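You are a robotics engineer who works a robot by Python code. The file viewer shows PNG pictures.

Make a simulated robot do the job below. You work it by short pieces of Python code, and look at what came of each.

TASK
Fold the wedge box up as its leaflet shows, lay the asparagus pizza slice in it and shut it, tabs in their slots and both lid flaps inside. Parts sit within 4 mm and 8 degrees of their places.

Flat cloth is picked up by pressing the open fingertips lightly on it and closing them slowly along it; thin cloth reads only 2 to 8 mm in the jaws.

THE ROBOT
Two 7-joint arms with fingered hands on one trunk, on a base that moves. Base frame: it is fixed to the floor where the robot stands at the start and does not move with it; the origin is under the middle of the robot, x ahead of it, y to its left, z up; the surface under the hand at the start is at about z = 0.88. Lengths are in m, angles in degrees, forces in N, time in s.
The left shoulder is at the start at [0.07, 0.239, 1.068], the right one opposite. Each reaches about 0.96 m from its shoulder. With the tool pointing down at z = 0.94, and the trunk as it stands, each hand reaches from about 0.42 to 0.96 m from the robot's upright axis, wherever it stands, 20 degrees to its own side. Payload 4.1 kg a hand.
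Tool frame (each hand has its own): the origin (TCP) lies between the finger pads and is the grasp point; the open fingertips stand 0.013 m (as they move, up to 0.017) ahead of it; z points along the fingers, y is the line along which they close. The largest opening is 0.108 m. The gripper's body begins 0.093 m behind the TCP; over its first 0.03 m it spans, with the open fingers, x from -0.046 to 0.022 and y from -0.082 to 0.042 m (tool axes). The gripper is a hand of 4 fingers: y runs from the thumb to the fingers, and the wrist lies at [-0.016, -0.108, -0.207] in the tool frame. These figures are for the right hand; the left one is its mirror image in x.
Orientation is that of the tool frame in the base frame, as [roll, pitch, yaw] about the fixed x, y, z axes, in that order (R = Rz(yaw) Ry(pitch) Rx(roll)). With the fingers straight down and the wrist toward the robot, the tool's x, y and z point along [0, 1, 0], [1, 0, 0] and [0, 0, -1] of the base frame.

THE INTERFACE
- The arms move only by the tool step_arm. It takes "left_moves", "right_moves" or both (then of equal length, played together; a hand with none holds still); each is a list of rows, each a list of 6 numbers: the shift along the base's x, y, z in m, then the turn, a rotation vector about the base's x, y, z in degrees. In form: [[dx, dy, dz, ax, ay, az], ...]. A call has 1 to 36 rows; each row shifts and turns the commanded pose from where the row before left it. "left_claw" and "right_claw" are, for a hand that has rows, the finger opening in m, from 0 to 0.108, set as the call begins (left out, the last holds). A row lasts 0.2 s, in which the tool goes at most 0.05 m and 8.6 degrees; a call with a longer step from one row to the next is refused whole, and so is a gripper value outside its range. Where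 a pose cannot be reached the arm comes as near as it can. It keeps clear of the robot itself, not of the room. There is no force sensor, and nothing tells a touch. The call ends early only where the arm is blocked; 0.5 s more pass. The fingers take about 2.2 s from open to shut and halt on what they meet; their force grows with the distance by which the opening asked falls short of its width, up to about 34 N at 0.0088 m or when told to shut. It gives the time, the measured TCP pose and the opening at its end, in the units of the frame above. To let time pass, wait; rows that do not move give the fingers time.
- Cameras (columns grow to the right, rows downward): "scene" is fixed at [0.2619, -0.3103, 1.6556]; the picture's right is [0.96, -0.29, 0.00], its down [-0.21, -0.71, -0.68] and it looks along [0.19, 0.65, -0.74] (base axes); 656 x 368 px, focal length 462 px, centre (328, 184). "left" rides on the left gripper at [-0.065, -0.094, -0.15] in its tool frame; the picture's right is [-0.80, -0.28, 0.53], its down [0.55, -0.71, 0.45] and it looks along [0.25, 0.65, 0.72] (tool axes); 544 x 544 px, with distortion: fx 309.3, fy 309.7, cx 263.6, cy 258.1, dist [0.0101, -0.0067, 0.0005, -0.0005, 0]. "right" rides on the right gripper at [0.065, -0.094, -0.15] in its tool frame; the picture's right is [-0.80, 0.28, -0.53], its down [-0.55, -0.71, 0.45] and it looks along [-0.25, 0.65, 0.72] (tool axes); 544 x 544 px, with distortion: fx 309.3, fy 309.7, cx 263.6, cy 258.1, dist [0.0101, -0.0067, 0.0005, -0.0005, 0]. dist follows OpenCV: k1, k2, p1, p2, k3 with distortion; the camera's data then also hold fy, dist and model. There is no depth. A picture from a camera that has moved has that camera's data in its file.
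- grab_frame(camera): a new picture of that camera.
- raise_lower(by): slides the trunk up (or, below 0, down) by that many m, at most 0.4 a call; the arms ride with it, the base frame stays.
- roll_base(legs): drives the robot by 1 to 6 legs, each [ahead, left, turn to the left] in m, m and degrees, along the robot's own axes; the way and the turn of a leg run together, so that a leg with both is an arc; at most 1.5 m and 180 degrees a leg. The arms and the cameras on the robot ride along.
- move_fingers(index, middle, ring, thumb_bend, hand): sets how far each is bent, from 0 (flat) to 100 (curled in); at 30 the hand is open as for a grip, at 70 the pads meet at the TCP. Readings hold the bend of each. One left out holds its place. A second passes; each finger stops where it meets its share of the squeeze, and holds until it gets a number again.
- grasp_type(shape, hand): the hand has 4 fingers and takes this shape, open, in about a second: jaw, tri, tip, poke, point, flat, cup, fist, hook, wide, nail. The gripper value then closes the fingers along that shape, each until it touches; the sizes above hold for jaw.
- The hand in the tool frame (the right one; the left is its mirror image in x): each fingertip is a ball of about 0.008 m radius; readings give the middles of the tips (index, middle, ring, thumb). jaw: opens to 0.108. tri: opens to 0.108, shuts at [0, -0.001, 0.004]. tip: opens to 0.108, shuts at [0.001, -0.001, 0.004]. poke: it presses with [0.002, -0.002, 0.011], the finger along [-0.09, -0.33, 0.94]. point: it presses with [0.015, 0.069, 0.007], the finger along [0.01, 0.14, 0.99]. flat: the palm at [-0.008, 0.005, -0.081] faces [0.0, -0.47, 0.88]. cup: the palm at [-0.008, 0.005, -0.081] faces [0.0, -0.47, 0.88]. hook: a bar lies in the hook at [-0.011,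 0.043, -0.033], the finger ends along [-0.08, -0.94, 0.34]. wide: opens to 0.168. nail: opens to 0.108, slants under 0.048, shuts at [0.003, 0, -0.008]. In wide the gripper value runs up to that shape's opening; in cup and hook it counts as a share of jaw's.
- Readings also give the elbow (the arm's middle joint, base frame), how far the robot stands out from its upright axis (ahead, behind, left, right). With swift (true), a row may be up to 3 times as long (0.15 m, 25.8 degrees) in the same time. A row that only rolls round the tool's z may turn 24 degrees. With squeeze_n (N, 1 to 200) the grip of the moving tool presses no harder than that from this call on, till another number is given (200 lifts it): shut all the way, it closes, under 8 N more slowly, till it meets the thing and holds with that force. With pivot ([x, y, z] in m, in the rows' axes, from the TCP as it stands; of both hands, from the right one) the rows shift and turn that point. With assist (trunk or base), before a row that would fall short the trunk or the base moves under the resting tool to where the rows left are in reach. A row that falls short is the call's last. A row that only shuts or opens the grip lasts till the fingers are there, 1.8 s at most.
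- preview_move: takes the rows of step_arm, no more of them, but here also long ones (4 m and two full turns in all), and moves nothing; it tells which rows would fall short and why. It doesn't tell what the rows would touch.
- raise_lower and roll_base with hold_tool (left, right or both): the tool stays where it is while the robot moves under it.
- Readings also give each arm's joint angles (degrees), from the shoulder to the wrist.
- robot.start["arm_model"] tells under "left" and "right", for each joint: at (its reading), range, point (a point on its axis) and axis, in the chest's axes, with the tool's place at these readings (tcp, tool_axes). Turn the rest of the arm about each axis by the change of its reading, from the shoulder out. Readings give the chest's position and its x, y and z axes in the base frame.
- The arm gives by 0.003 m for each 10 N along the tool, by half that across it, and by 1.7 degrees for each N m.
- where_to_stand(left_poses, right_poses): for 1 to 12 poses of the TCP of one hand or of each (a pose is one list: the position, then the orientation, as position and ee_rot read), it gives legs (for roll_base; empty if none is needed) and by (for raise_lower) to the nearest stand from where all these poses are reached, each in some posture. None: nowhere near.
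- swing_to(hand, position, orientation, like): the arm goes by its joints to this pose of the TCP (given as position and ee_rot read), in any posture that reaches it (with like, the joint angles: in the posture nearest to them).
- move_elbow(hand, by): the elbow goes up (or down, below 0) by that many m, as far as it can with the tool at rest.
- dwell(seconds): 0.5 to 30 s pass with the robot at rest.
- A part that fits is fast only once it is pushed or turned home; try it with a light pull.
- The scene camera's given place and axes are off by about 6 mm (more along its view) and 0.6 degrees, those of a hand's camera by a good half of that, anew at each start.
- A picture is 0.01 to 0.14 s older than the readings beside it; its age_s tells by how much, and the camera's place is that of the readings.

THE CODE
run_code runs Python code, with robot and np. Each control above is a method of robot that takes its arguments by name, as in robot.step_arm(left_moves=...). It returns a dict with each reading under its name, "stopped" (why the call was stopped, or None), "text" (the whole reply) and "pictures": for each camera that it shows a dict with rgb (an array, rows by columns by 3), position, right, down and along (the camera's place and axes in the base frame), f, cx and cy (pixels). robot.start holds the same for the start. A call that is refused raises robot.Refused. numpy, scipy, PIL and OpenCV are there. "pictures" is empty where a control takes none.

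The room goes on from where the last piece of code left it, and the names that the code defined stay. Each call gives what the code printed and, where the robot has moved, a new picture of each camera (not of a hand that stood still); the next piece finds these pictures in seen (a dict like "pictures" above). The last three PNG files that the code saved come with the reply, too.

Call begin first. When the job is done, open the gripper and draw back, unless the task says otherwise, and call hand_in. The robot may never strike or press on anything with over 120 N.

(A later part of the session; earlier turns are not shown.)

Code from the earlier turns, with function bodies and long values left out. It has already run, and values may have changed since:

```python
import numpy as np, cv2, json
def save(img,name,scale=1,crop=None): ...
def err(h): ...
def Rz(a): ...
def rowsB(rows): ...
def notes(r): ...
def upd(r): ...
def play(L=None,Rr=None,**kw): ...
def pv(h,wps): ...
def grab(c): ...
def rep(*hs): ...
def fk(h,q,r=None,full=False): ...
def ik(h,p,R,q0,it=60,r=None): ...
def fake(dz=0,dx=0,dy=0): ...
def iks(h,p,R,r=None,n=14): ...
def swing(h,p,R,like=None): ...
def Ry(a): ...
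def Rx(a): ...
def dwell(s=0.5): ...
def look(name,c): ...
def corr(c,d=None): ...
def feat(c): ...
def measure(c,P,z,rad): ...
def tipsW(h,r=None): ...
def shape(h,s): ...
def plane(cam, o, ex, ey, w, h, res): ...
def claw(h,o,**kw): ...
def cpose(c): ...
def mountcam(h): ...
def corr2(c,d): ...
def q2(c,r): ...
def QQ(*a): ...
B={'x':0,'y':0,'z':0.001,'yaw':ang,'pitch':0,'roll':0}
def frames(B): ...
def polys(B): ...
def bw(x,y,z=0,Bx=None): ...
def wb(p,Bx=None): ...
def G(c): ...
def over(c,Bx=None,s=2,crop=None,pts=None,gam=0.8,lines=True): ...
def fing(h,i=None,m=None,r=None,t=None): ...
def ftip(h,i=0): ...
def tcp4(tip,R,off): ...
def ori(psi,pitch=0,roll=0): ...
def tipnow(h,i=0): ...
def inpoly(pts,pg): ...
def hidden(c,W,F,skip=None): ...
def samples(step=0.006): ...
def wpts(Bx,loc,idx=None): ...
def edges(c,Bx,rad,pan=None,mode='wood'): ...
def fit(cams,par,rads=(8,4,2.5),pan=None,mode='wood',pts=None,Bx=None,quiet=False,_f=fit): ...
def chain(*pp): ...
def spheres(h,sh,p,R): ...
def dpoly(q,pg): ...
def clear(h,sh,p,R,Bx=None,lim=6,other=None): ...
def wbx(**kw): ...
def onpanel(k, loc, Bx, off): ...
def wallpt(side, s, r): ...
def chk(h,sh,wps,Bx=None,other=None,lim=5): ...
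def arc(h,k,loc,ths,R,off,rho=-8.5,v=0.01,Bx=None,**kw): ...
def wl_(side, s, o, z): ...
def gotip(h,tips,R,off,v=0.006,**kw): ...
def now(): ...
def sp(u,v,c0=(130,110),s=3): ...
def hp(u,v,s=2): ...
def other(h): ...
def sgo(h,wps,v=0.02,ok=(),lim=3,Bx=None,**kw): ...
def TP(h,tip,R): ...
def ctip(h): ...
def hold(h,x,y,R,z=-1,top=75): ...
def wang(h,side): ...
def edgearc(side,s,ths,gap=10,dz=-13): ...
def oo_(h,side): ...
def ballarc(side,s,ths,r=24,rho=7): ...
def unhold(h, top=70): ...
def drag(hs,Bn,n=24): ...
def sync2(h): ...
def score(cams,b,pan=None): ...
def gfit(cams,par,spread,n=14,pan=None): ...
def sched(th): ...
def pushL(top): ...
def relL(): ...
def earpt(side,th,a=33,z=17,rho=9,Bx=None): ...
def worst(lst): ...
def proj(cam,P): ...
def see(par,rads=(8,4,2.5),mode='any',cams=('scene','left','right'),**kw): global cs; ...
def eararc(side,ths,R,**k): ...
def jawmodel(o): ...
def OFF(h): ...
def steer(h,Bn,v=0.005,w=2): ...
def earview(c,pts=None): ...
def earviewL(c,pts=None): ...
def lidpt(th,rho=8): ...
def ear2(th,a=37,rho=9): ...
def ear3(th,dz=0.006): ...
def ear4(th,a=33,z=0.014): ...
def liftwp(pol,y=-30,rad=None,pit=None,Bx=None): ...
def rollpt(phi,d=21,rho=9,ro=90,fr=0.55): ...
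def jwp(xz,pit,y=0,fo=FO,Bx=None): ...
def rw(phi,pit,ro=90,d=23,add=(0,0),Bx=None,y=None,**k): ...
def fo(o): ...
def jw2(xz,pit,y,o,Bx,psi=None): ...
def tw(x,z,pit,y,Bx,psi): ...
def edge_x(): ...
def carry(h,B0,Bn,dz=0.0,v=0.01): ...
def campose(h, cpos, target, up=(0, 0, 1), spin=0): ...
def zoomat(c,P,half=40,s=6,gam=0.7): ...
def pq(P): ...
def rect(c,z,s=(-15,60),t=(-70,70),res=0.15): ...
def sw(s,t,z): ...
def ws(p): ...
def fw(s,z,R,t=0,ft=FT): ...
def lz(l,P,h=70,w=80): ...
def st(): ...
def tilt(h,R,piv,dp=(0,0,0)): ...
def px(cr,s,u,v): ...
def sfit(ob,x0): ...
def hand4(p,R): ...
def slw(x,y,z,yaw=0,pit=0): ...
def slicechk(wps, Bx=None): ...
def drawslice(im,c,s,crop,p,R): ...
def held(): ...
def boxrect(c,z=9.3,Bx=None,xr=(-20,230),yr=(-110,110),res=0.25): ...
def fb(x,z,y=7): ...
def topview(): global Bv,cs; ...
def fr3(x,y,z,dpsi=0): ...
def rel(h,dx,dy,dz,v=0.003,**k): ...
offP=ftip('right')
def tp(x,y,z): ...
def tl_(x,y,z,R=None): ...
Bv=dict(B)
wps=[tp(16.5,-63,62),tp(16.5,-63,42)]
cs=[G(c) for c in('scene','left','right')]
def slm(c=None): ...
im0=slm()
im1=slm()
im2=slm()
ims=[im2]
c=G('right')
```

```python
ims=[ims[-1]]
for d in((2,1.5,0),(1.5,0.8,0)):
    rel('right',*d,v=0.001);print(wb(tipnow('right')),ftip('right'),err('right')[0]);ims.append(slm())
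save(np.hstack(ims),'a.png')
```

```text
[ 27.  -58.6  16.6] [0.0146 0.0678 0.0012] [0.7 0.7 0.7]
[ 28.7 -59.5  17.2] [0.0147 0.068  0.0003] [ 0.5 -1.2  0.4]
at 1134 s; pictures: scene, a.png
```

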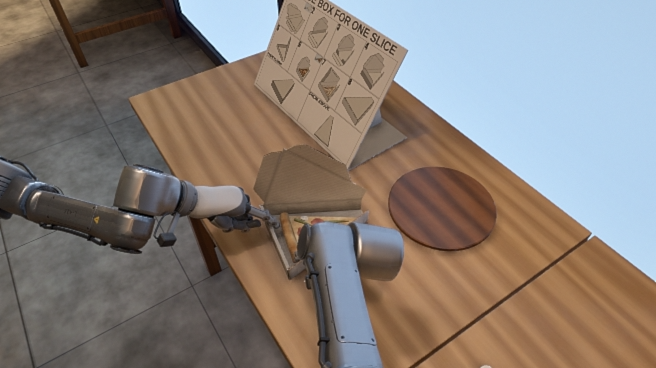

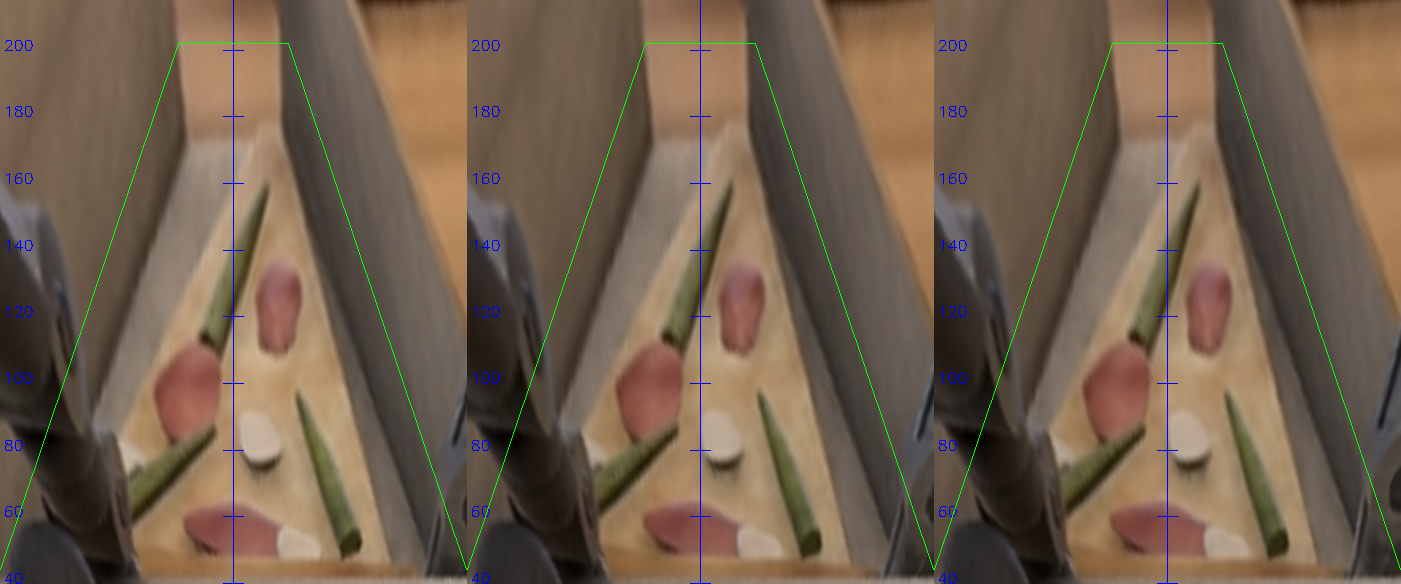

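```python
ims=[ims[-1]]
rel('right',-2,-4,0,v=0.002);rel('right',-12,0,0,v=0.004);rel('right',0,0,8,v=0.004);print(wb(tipnow('right')),ftip('right'),err('right')[0])
rel('right',0,7,0,v=0.003);print(wb(tipnow('right')),ftip('right'),err('right')[0])
for d in((0,0,-5),(0.7,0,-3)):
    rel('right',*d,v=0.0015);print(wb(tipnow('right')),ftip('right'),err('right')[0]);ims.append(slm())
save(np.hstack(ims),'a.png')
c=G('right');save(over(c,s=4,crop=(200,120,400,320),pts=[tipnow('right')],lines=False),'b.png')
```

```text
[ 14.8 -64.1  26.1] [0.0147 0.068  0.0003] [ 0.5 -1.8  1.3]
[ 16.2 -55.8  25.9] [0.0147 0.068  0.0003] [ 2.2 -0.8  1.1]
[ 16.  -55.3  21.1] [0.0147 0.068  0.0003] [ 2.  -0.2  1.3]
[ 16.7 -55.1  16.5] [0.0147 0.068  0.0003] [ 2.1 -0.1 -0.3]
at 1140 s; pictures: scene, right, a.png, b.png
```

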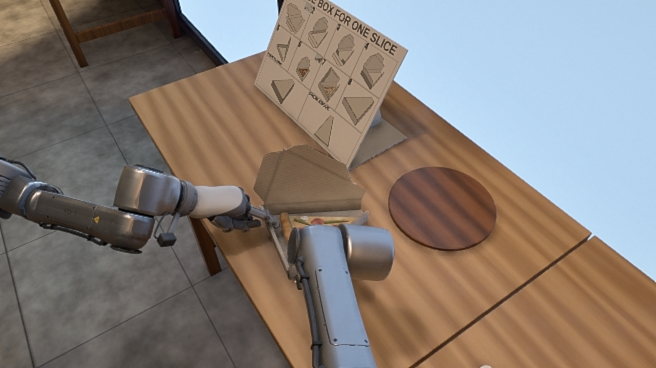

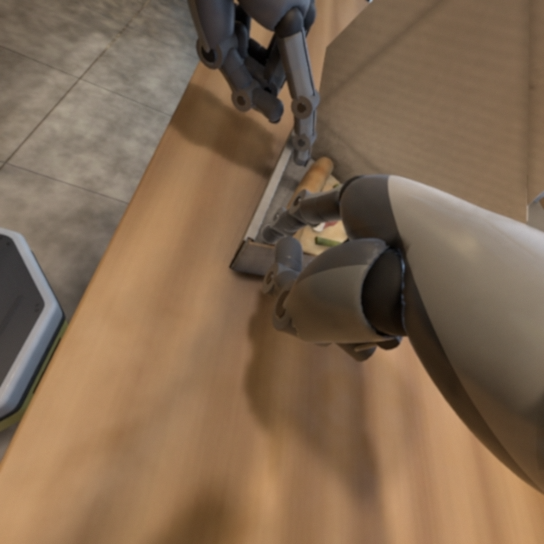

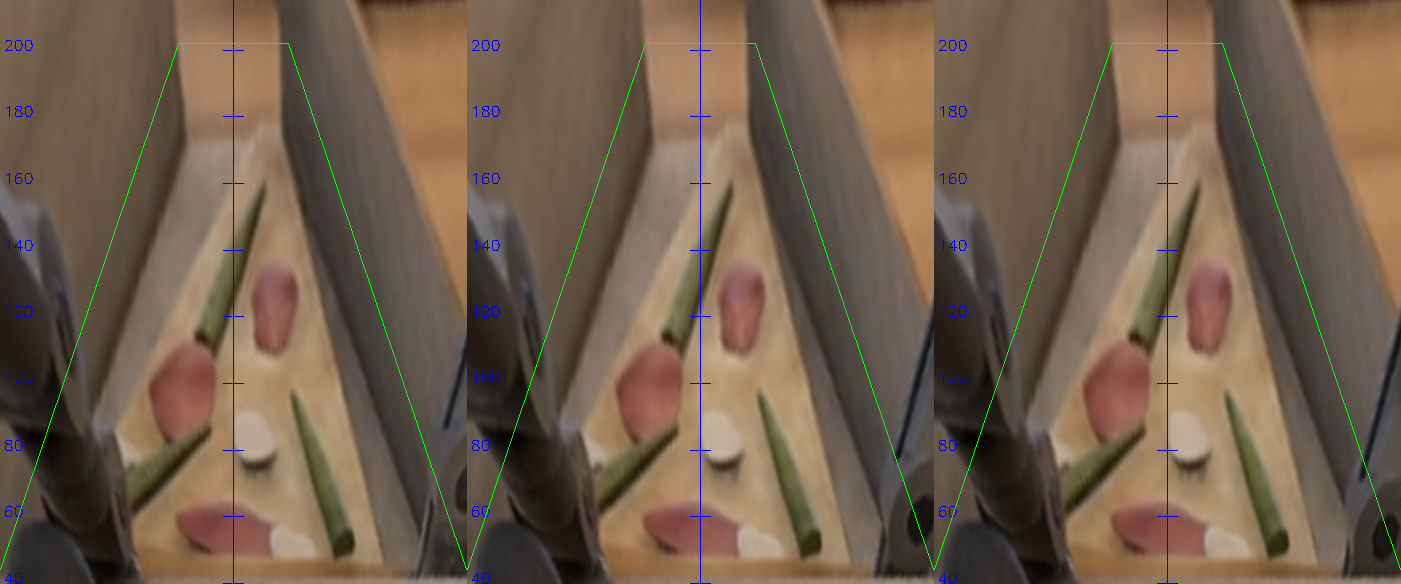

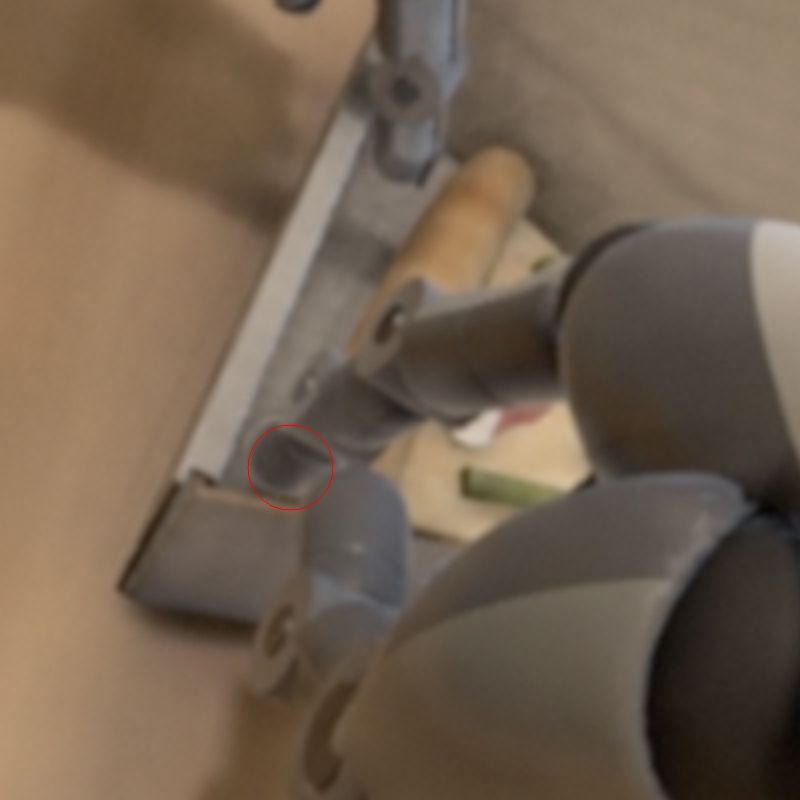

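```python
ims=[ims[-1]]
for d in((2.5,0.5,-1),(2.5,0.3,0),(2,0,0)):
    rel('right',*d,v=0.001);print(wb(tipnow('right')),ftip('right'),err('right')[0]);ims.append(slm())
save(np.hstack(ims),'a.png')
```

```text
[ 17.7 -56.   16.5] [0.0147 0.068  0.0003] [ 0.5 -1.1  0.5]
[ 22.  -55.6  17.5] [0.0139 0.0666 0.0001] [1.8 0.2 1.5]
[ 20.2 -54.6  18.5] [ 0.0154  0.0678 -0.0004] [-0.7  0.3  1.7]
at 1142 s; pictures: scene, right, a.png
```

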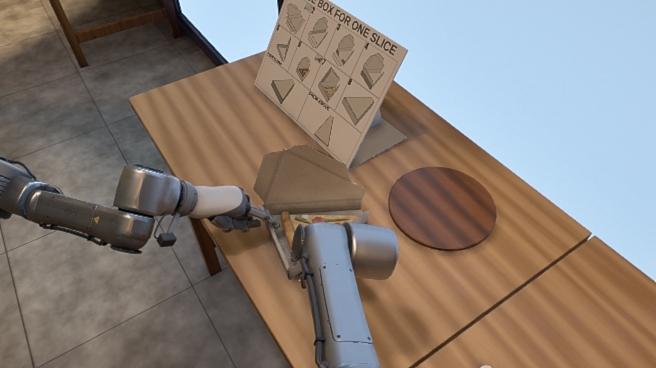

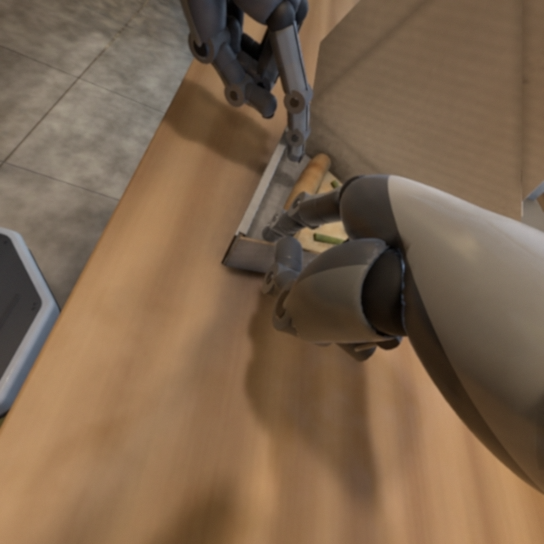

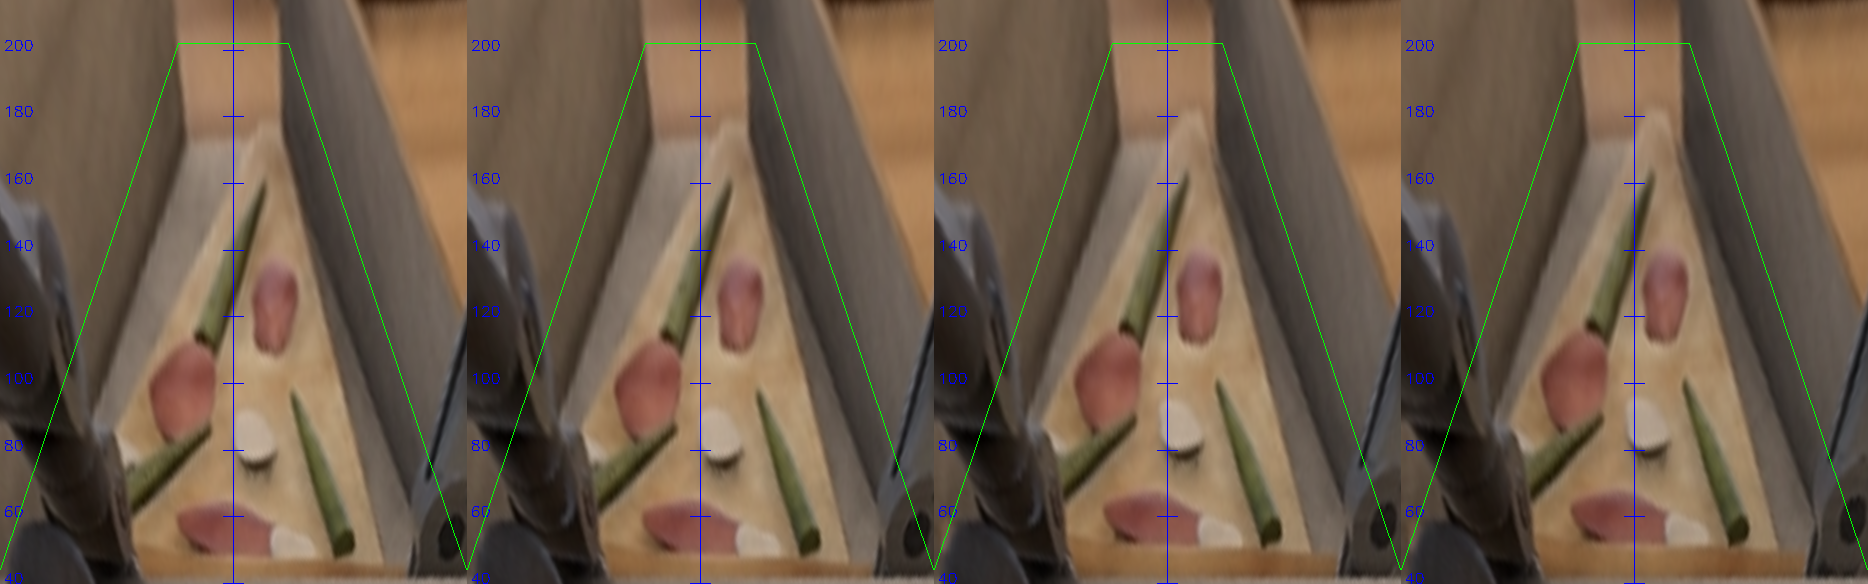

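```python
rel('right',-3,0,1,v=0.003); rel('right',0,0,40,v=0.015)
rel('left',3,0,0);rel('left',0,0,27,v=0.01);rel('left',-45,0,0,v=0.015)
print(wb(tipnow('right')),wb(tipnow('left')))
def topview():
    sgo('right',[(bw(80,-50,95),ori(B['yaw']+10,-3))],v=0.02)
    global cs,Bv
    cs=[G(c) for c in('scene','left','right')];fit(cs,['x','y','yaw','lid'],mode='any')
    Bv=dict(B);fit([cs[2]],['x','y','yaw'],rads=(8,4,2.5),mode='any',Bx=Bv)
    a=boxrect(cs[2],9.3,Bv,res=0.3);b=boxrect(cs[2],1.8,Bv,res=0.3)
    save(np.hstack([a,b]),'o.png');print(wb(cs[2]['position']))
topview()
```

```text
[ 19.5 -55.5  58.2] [-28.4  28.5  55.6]
{'x': 98.3, 'y': 30.1, 'yaw': -10.9, 'lid': -1.3} [237, 172, 88]
{'x': 99.0, 'y': 29.9, 'yaw': -10.9} [92]
[-28.3  -2.7 242.3]
at 1150 s; pictures: scene, right, left, o.png
```

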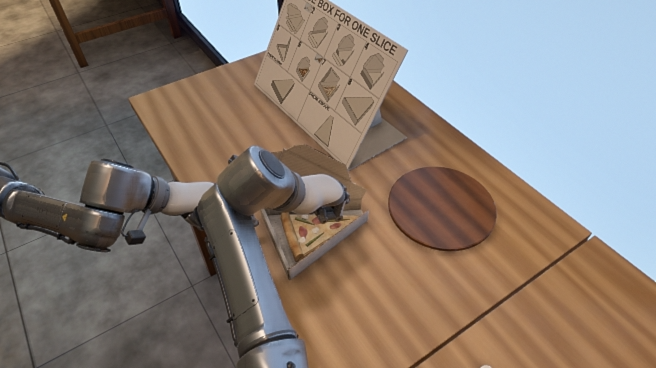

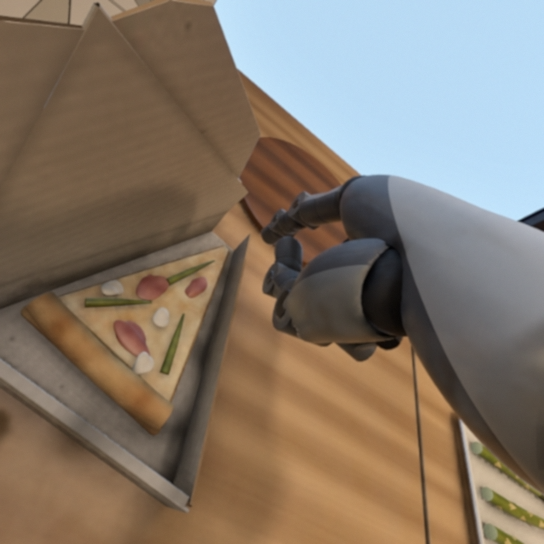

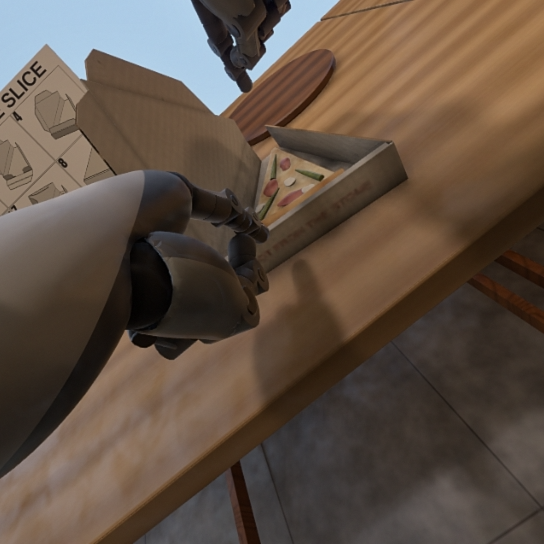

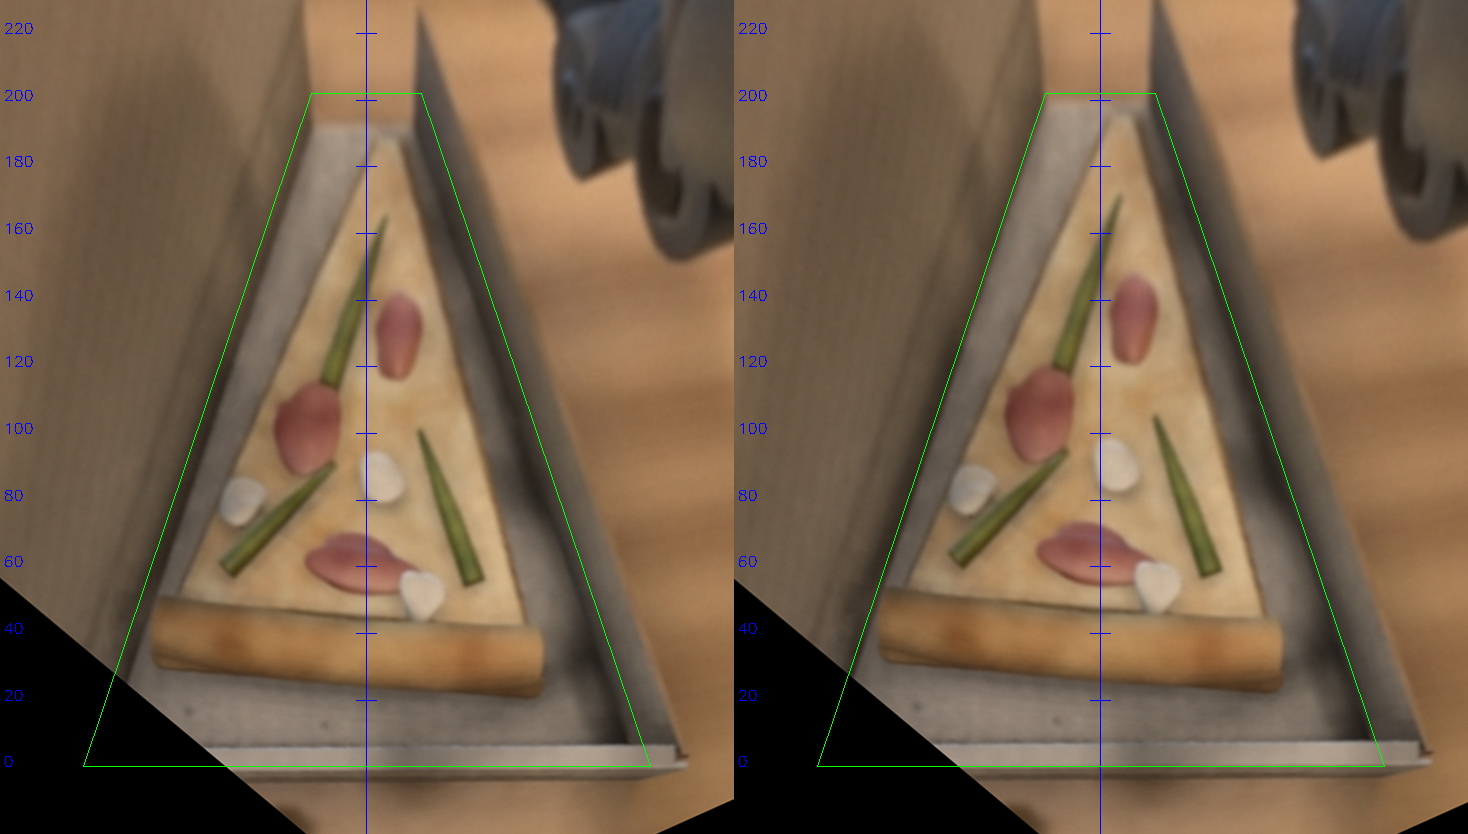

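```python
sgo('left',[tl_(-22,25,24)],v=0.015)
sgo('left',[tl_(-11.5,25,22)],v=0.004,ok=('idx-ro','idx-rs','idx-ri'))
print(wb(tipnow('left')))
RQ=Rz(B['yaw'])@Ry(3)@ori(85,-6)
tq=lambda x,y,z:(bw(x,y,z)-RQ@offP,RQ)
wps=[tq(60,10,95),tq(58,36,60),tq(57,38,32)]
print(chk('right','point',wps+[tq(57,38,21),tq(48,34,21)],None,other('right'),8))
print(pv('right',wps))
```

```text
[-10.7  25.9  19.1]
{'curl-wr': 6.0}
every row is in reach
at 1153 s; pictures: scene, left
```

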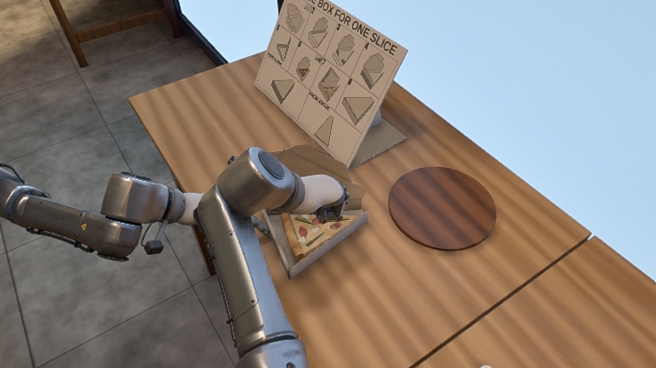

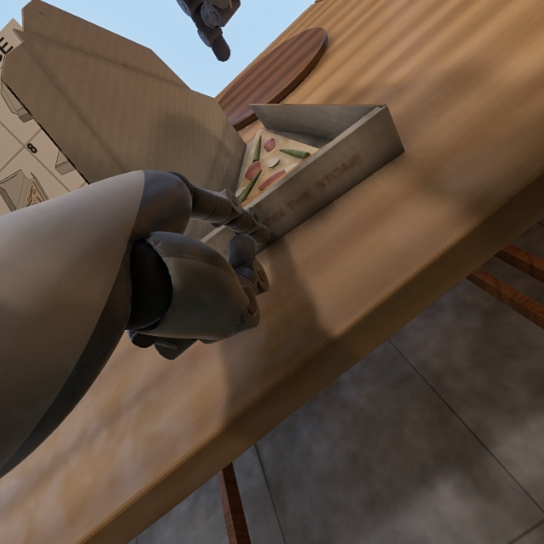

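```python
RQ=Rz(B['yaw'])@Ry(0)@ori(85,0)
wps=[tq(60,5,100),tq(58,34,60),tq(57,37,34)]
print(chk('right','point',wps+[tq(57,38,21),tq(48,34,21)],None,other('right'),15))
sgo('right',wps,v=0.015)
print(wb(tipnow('right')))
cs=[G(c) for c in('scene','left','right')]
save(np.hstack([over(cs[1],s=4,crop=(190,60,410,280),pts=[tipnow('right')],lines=False),over(cs[2],s=4,crop=(170,130,390,350),pts=[tipnow('right')],lines=False)]),'a.png')
```

```text
{'idx-lid': 13.0, 'idx-wl': 13.0, 'idx-base': 13.0, 'idx-table': 14.0}
[56.6 37.7 36.1]
at 1157 s; pictures: scene, right, a.png
```

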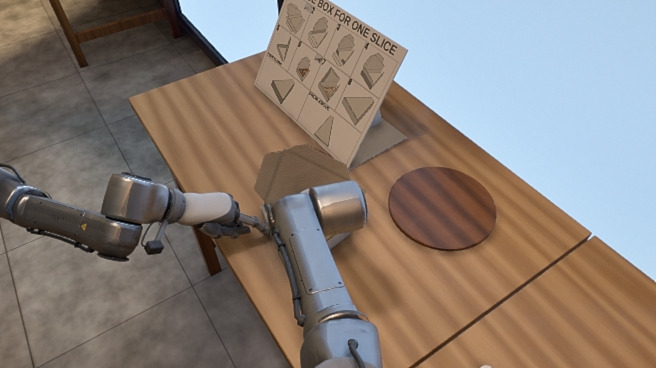

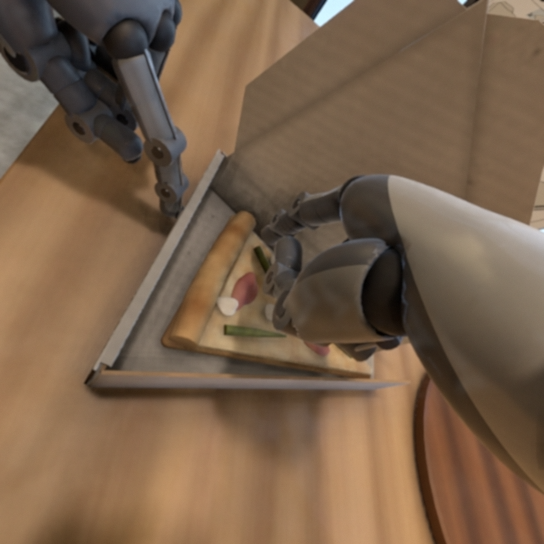

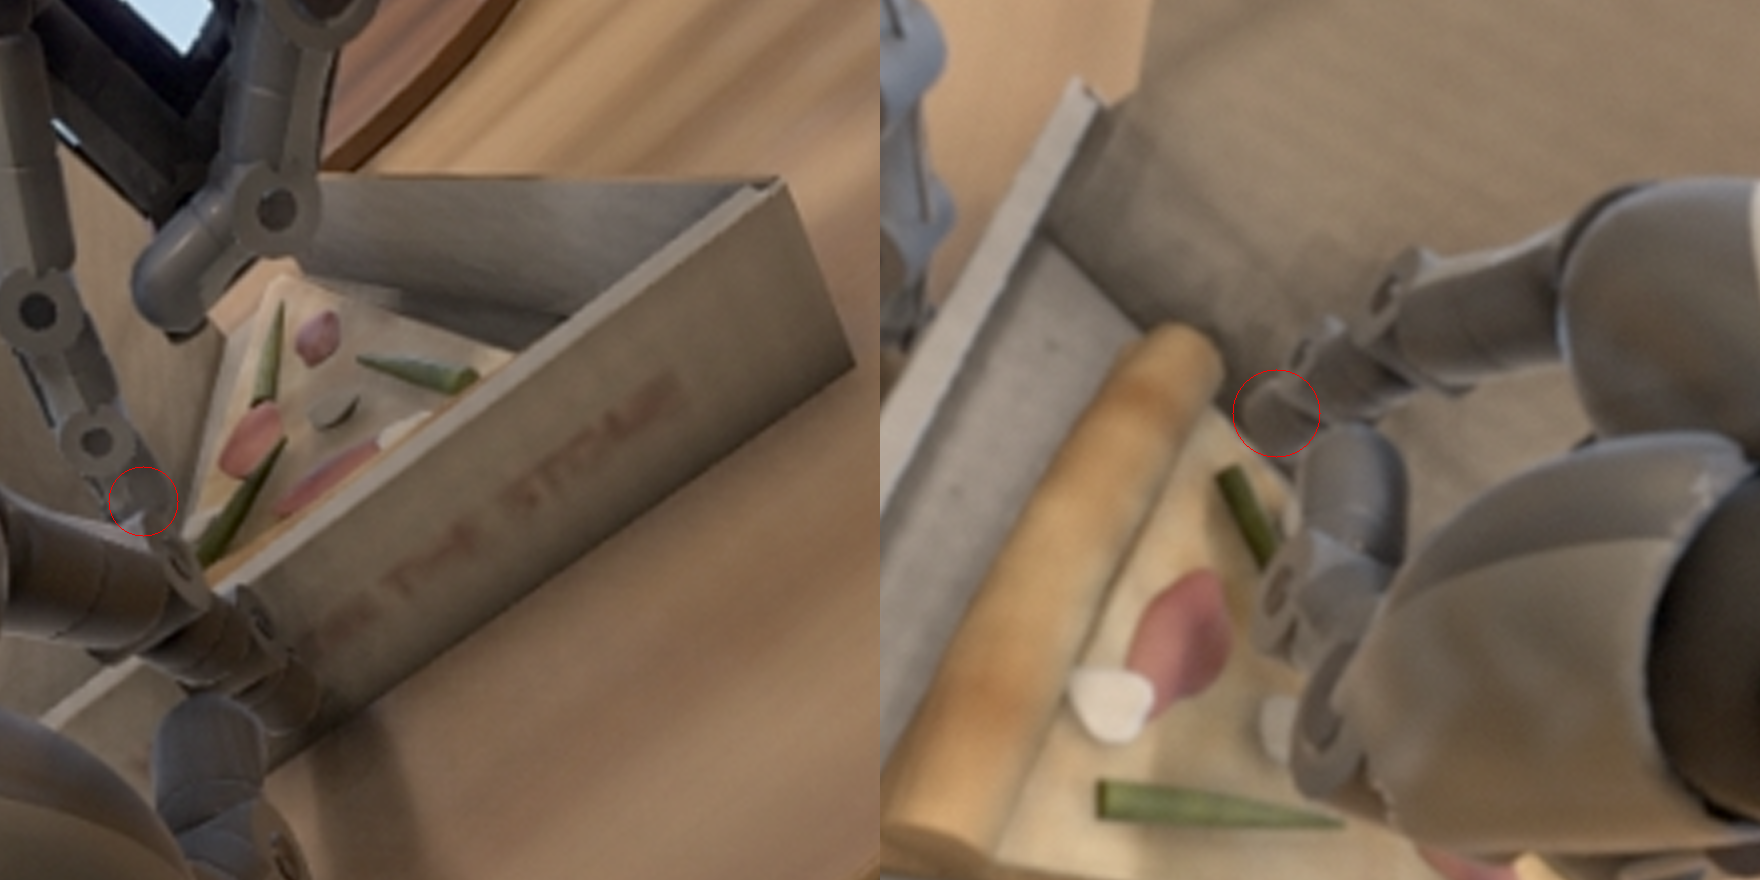

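```python
rel('right',1,2,-9,v=0.003);print(wb(tipnow('right')),ftip('right'),err('right')[0])
ims=[slm()]
for d in((0,0,-4.5),(-3,-0.5,0),(-3,-1.5,0)):
    rel('right',*d,v=0.001);print(wb(tipnow('right')),ftip('right'),err('right')[0]);ims.append(slm())
save(np.hstack(ims),'a.png')
c=G('right');save(over(c,s=4,crop=(170,130,390,350),pts=[tipnow('right')],lines=False),'b.png')
```

```text
[58.  39.2 24.3] [0.0155 0.0675 0.0003] [ 1.1  0.1 -0.7]
[56.6 39.3 21. ] [0.0155 0.0675 0.0003] [-0.3  0.5  0.5]
[55.8 39.1 20.8] [0.0155 0.0675 0.0003] [2.  0.4 0.3]
[56.2 36.4 22.2] [ 0.0134  0.0665 -0.0004] [3.2 0.1 0.9]
at 1161 s; pictures: scene, right, a.png, b.png
```

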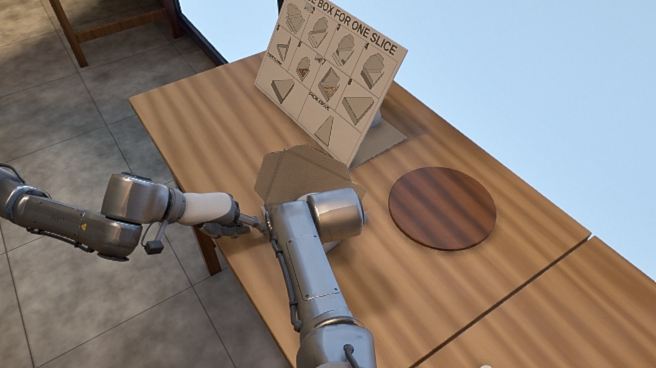

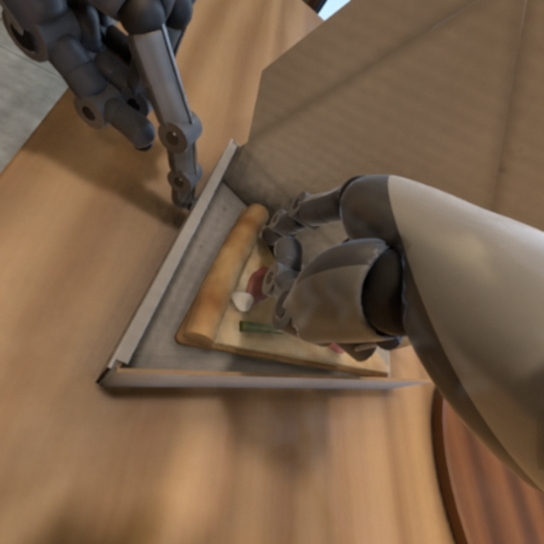

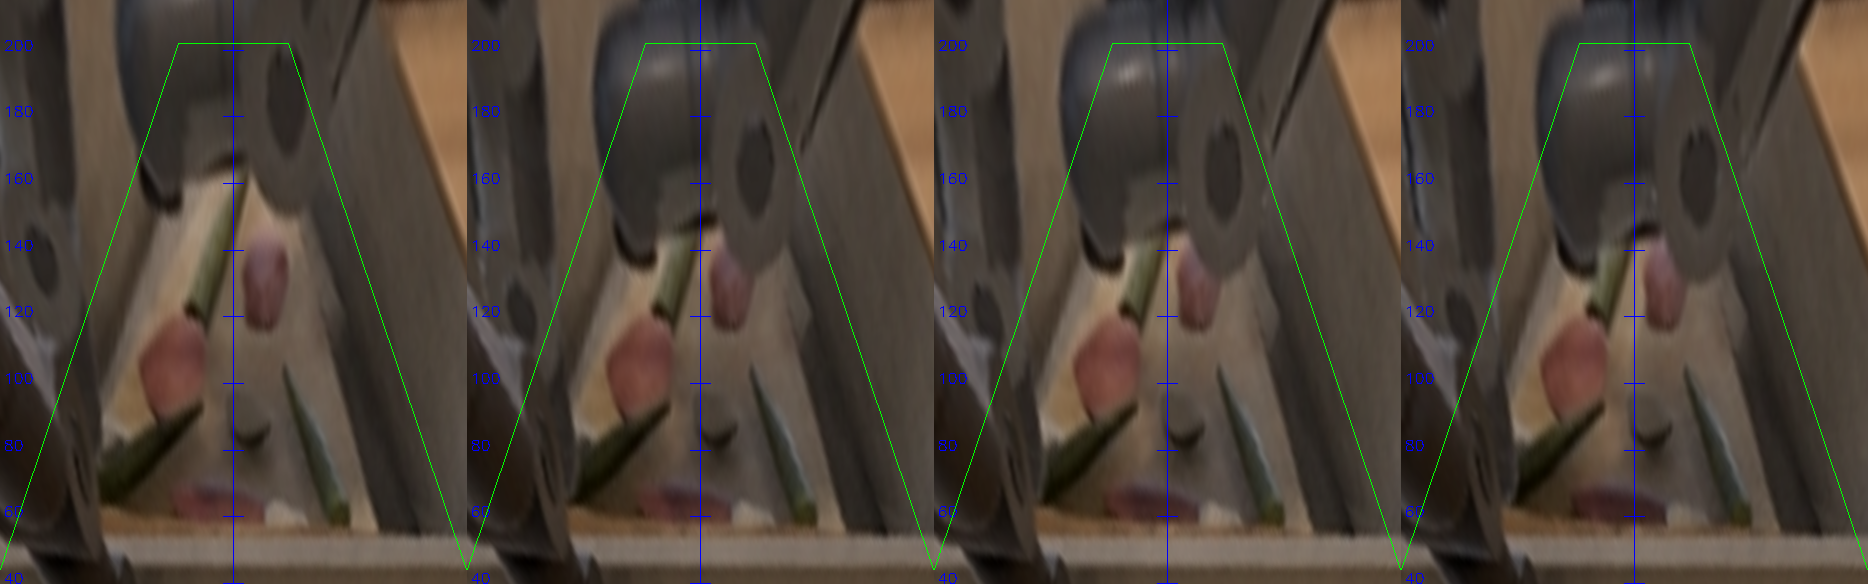

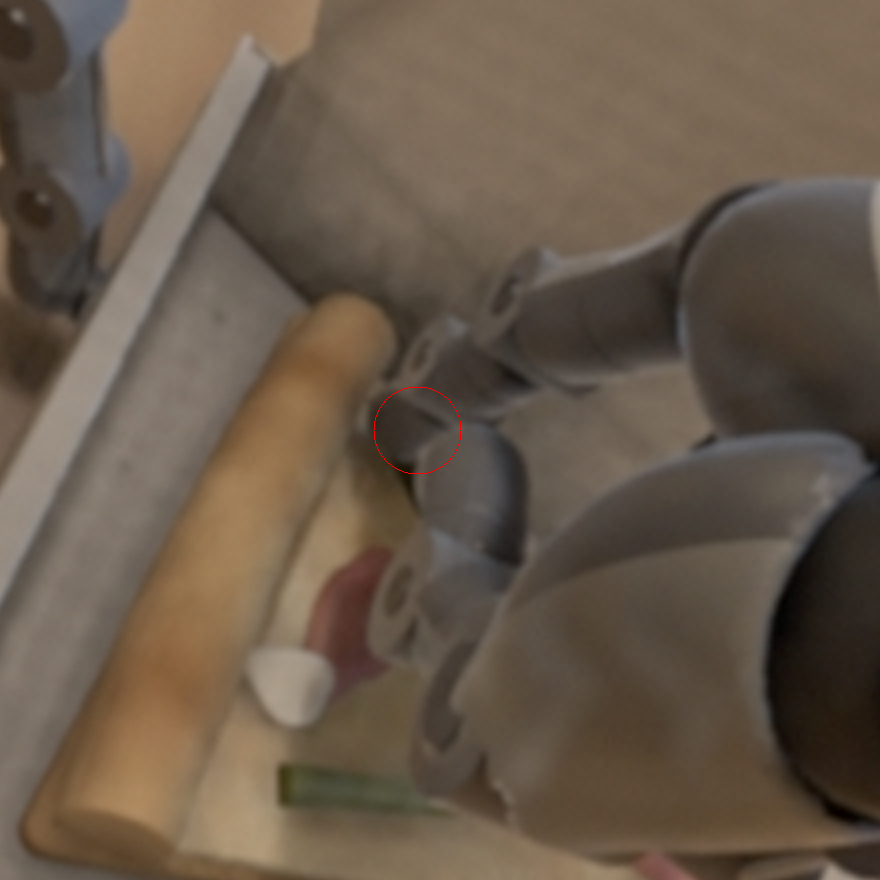

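```python
ims=[ims[-1]]
for d in((-2.5,-1.5,0),(-2.5,-1.5,0)):
    rel('right',*d,v=0.001);print(wb(tipnow('right')),ftip('right'),err('right')[0],ftip('left'));ims.append(slm())
save(np.hstack(ims),'a.png')
c=G('right');save(over(c,s=4,crop=(170,130,390,350),pts=[tipnow('right')],lines=False),'b.png')
```

```text
[50.5 36.6 23. ] [ 0.0153  0.0677 -0.0005] [1.9 0.8 1.5] [-0.0149  0.0672 -0.0005]
[48.6 35.7 23.2] [ 0.0153  0.0677 -0.0005] [2.6 1.2 1.8] [-0.0149  0.0672 -0.0005]
at 1163 s; pictures: scene, right, a.png, b.png
```

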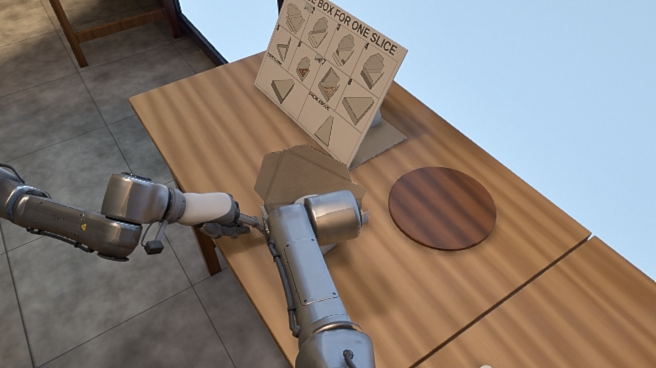

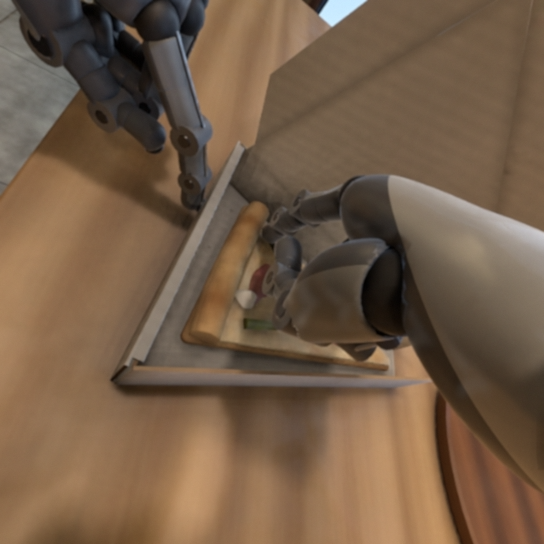

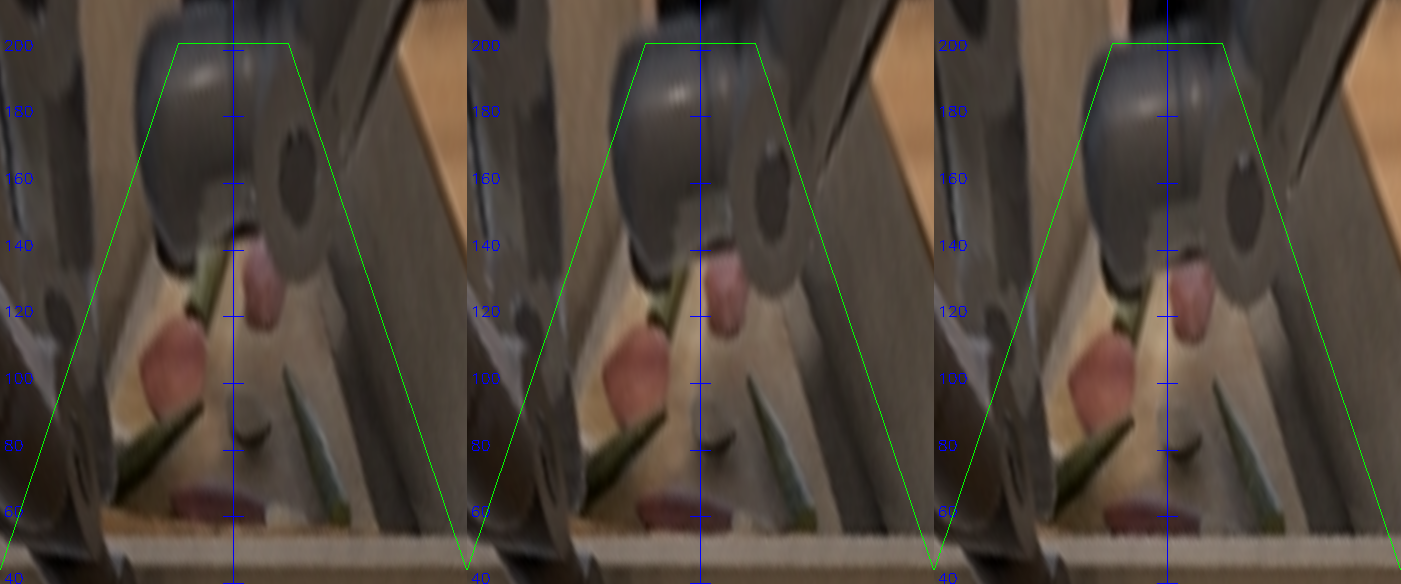

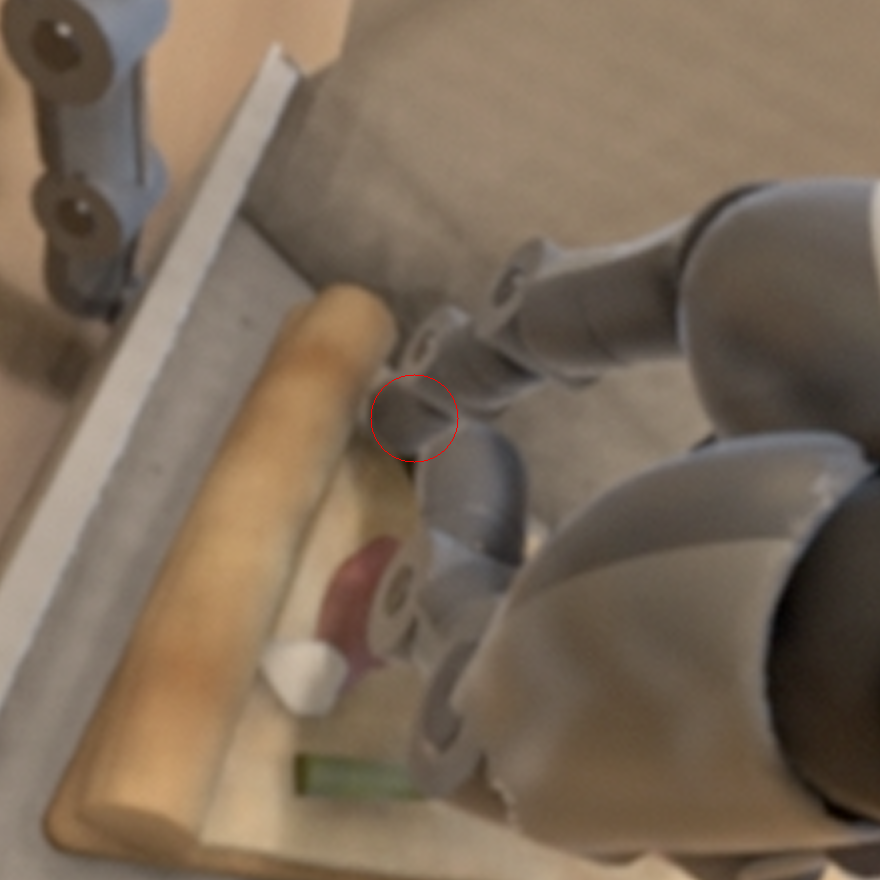

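```python
rel('right',4,0,2,v=0.003); rel('right',0,-5,45,v=0.015)
sgo('right',[tq(60,0,110)],v=0.02)
topview()
```

```text
{'x': 99.1, 'y': 29.8, 'yaw': -10.9, 'lid': -0.7} [228, 133, 80]
{'x': 96.8, 'y': 29.5, 'yaw': -10.3} [86]
[-25.5  -1.1 241.7]
at 1169 s; pictures: scene, right, o.png
```

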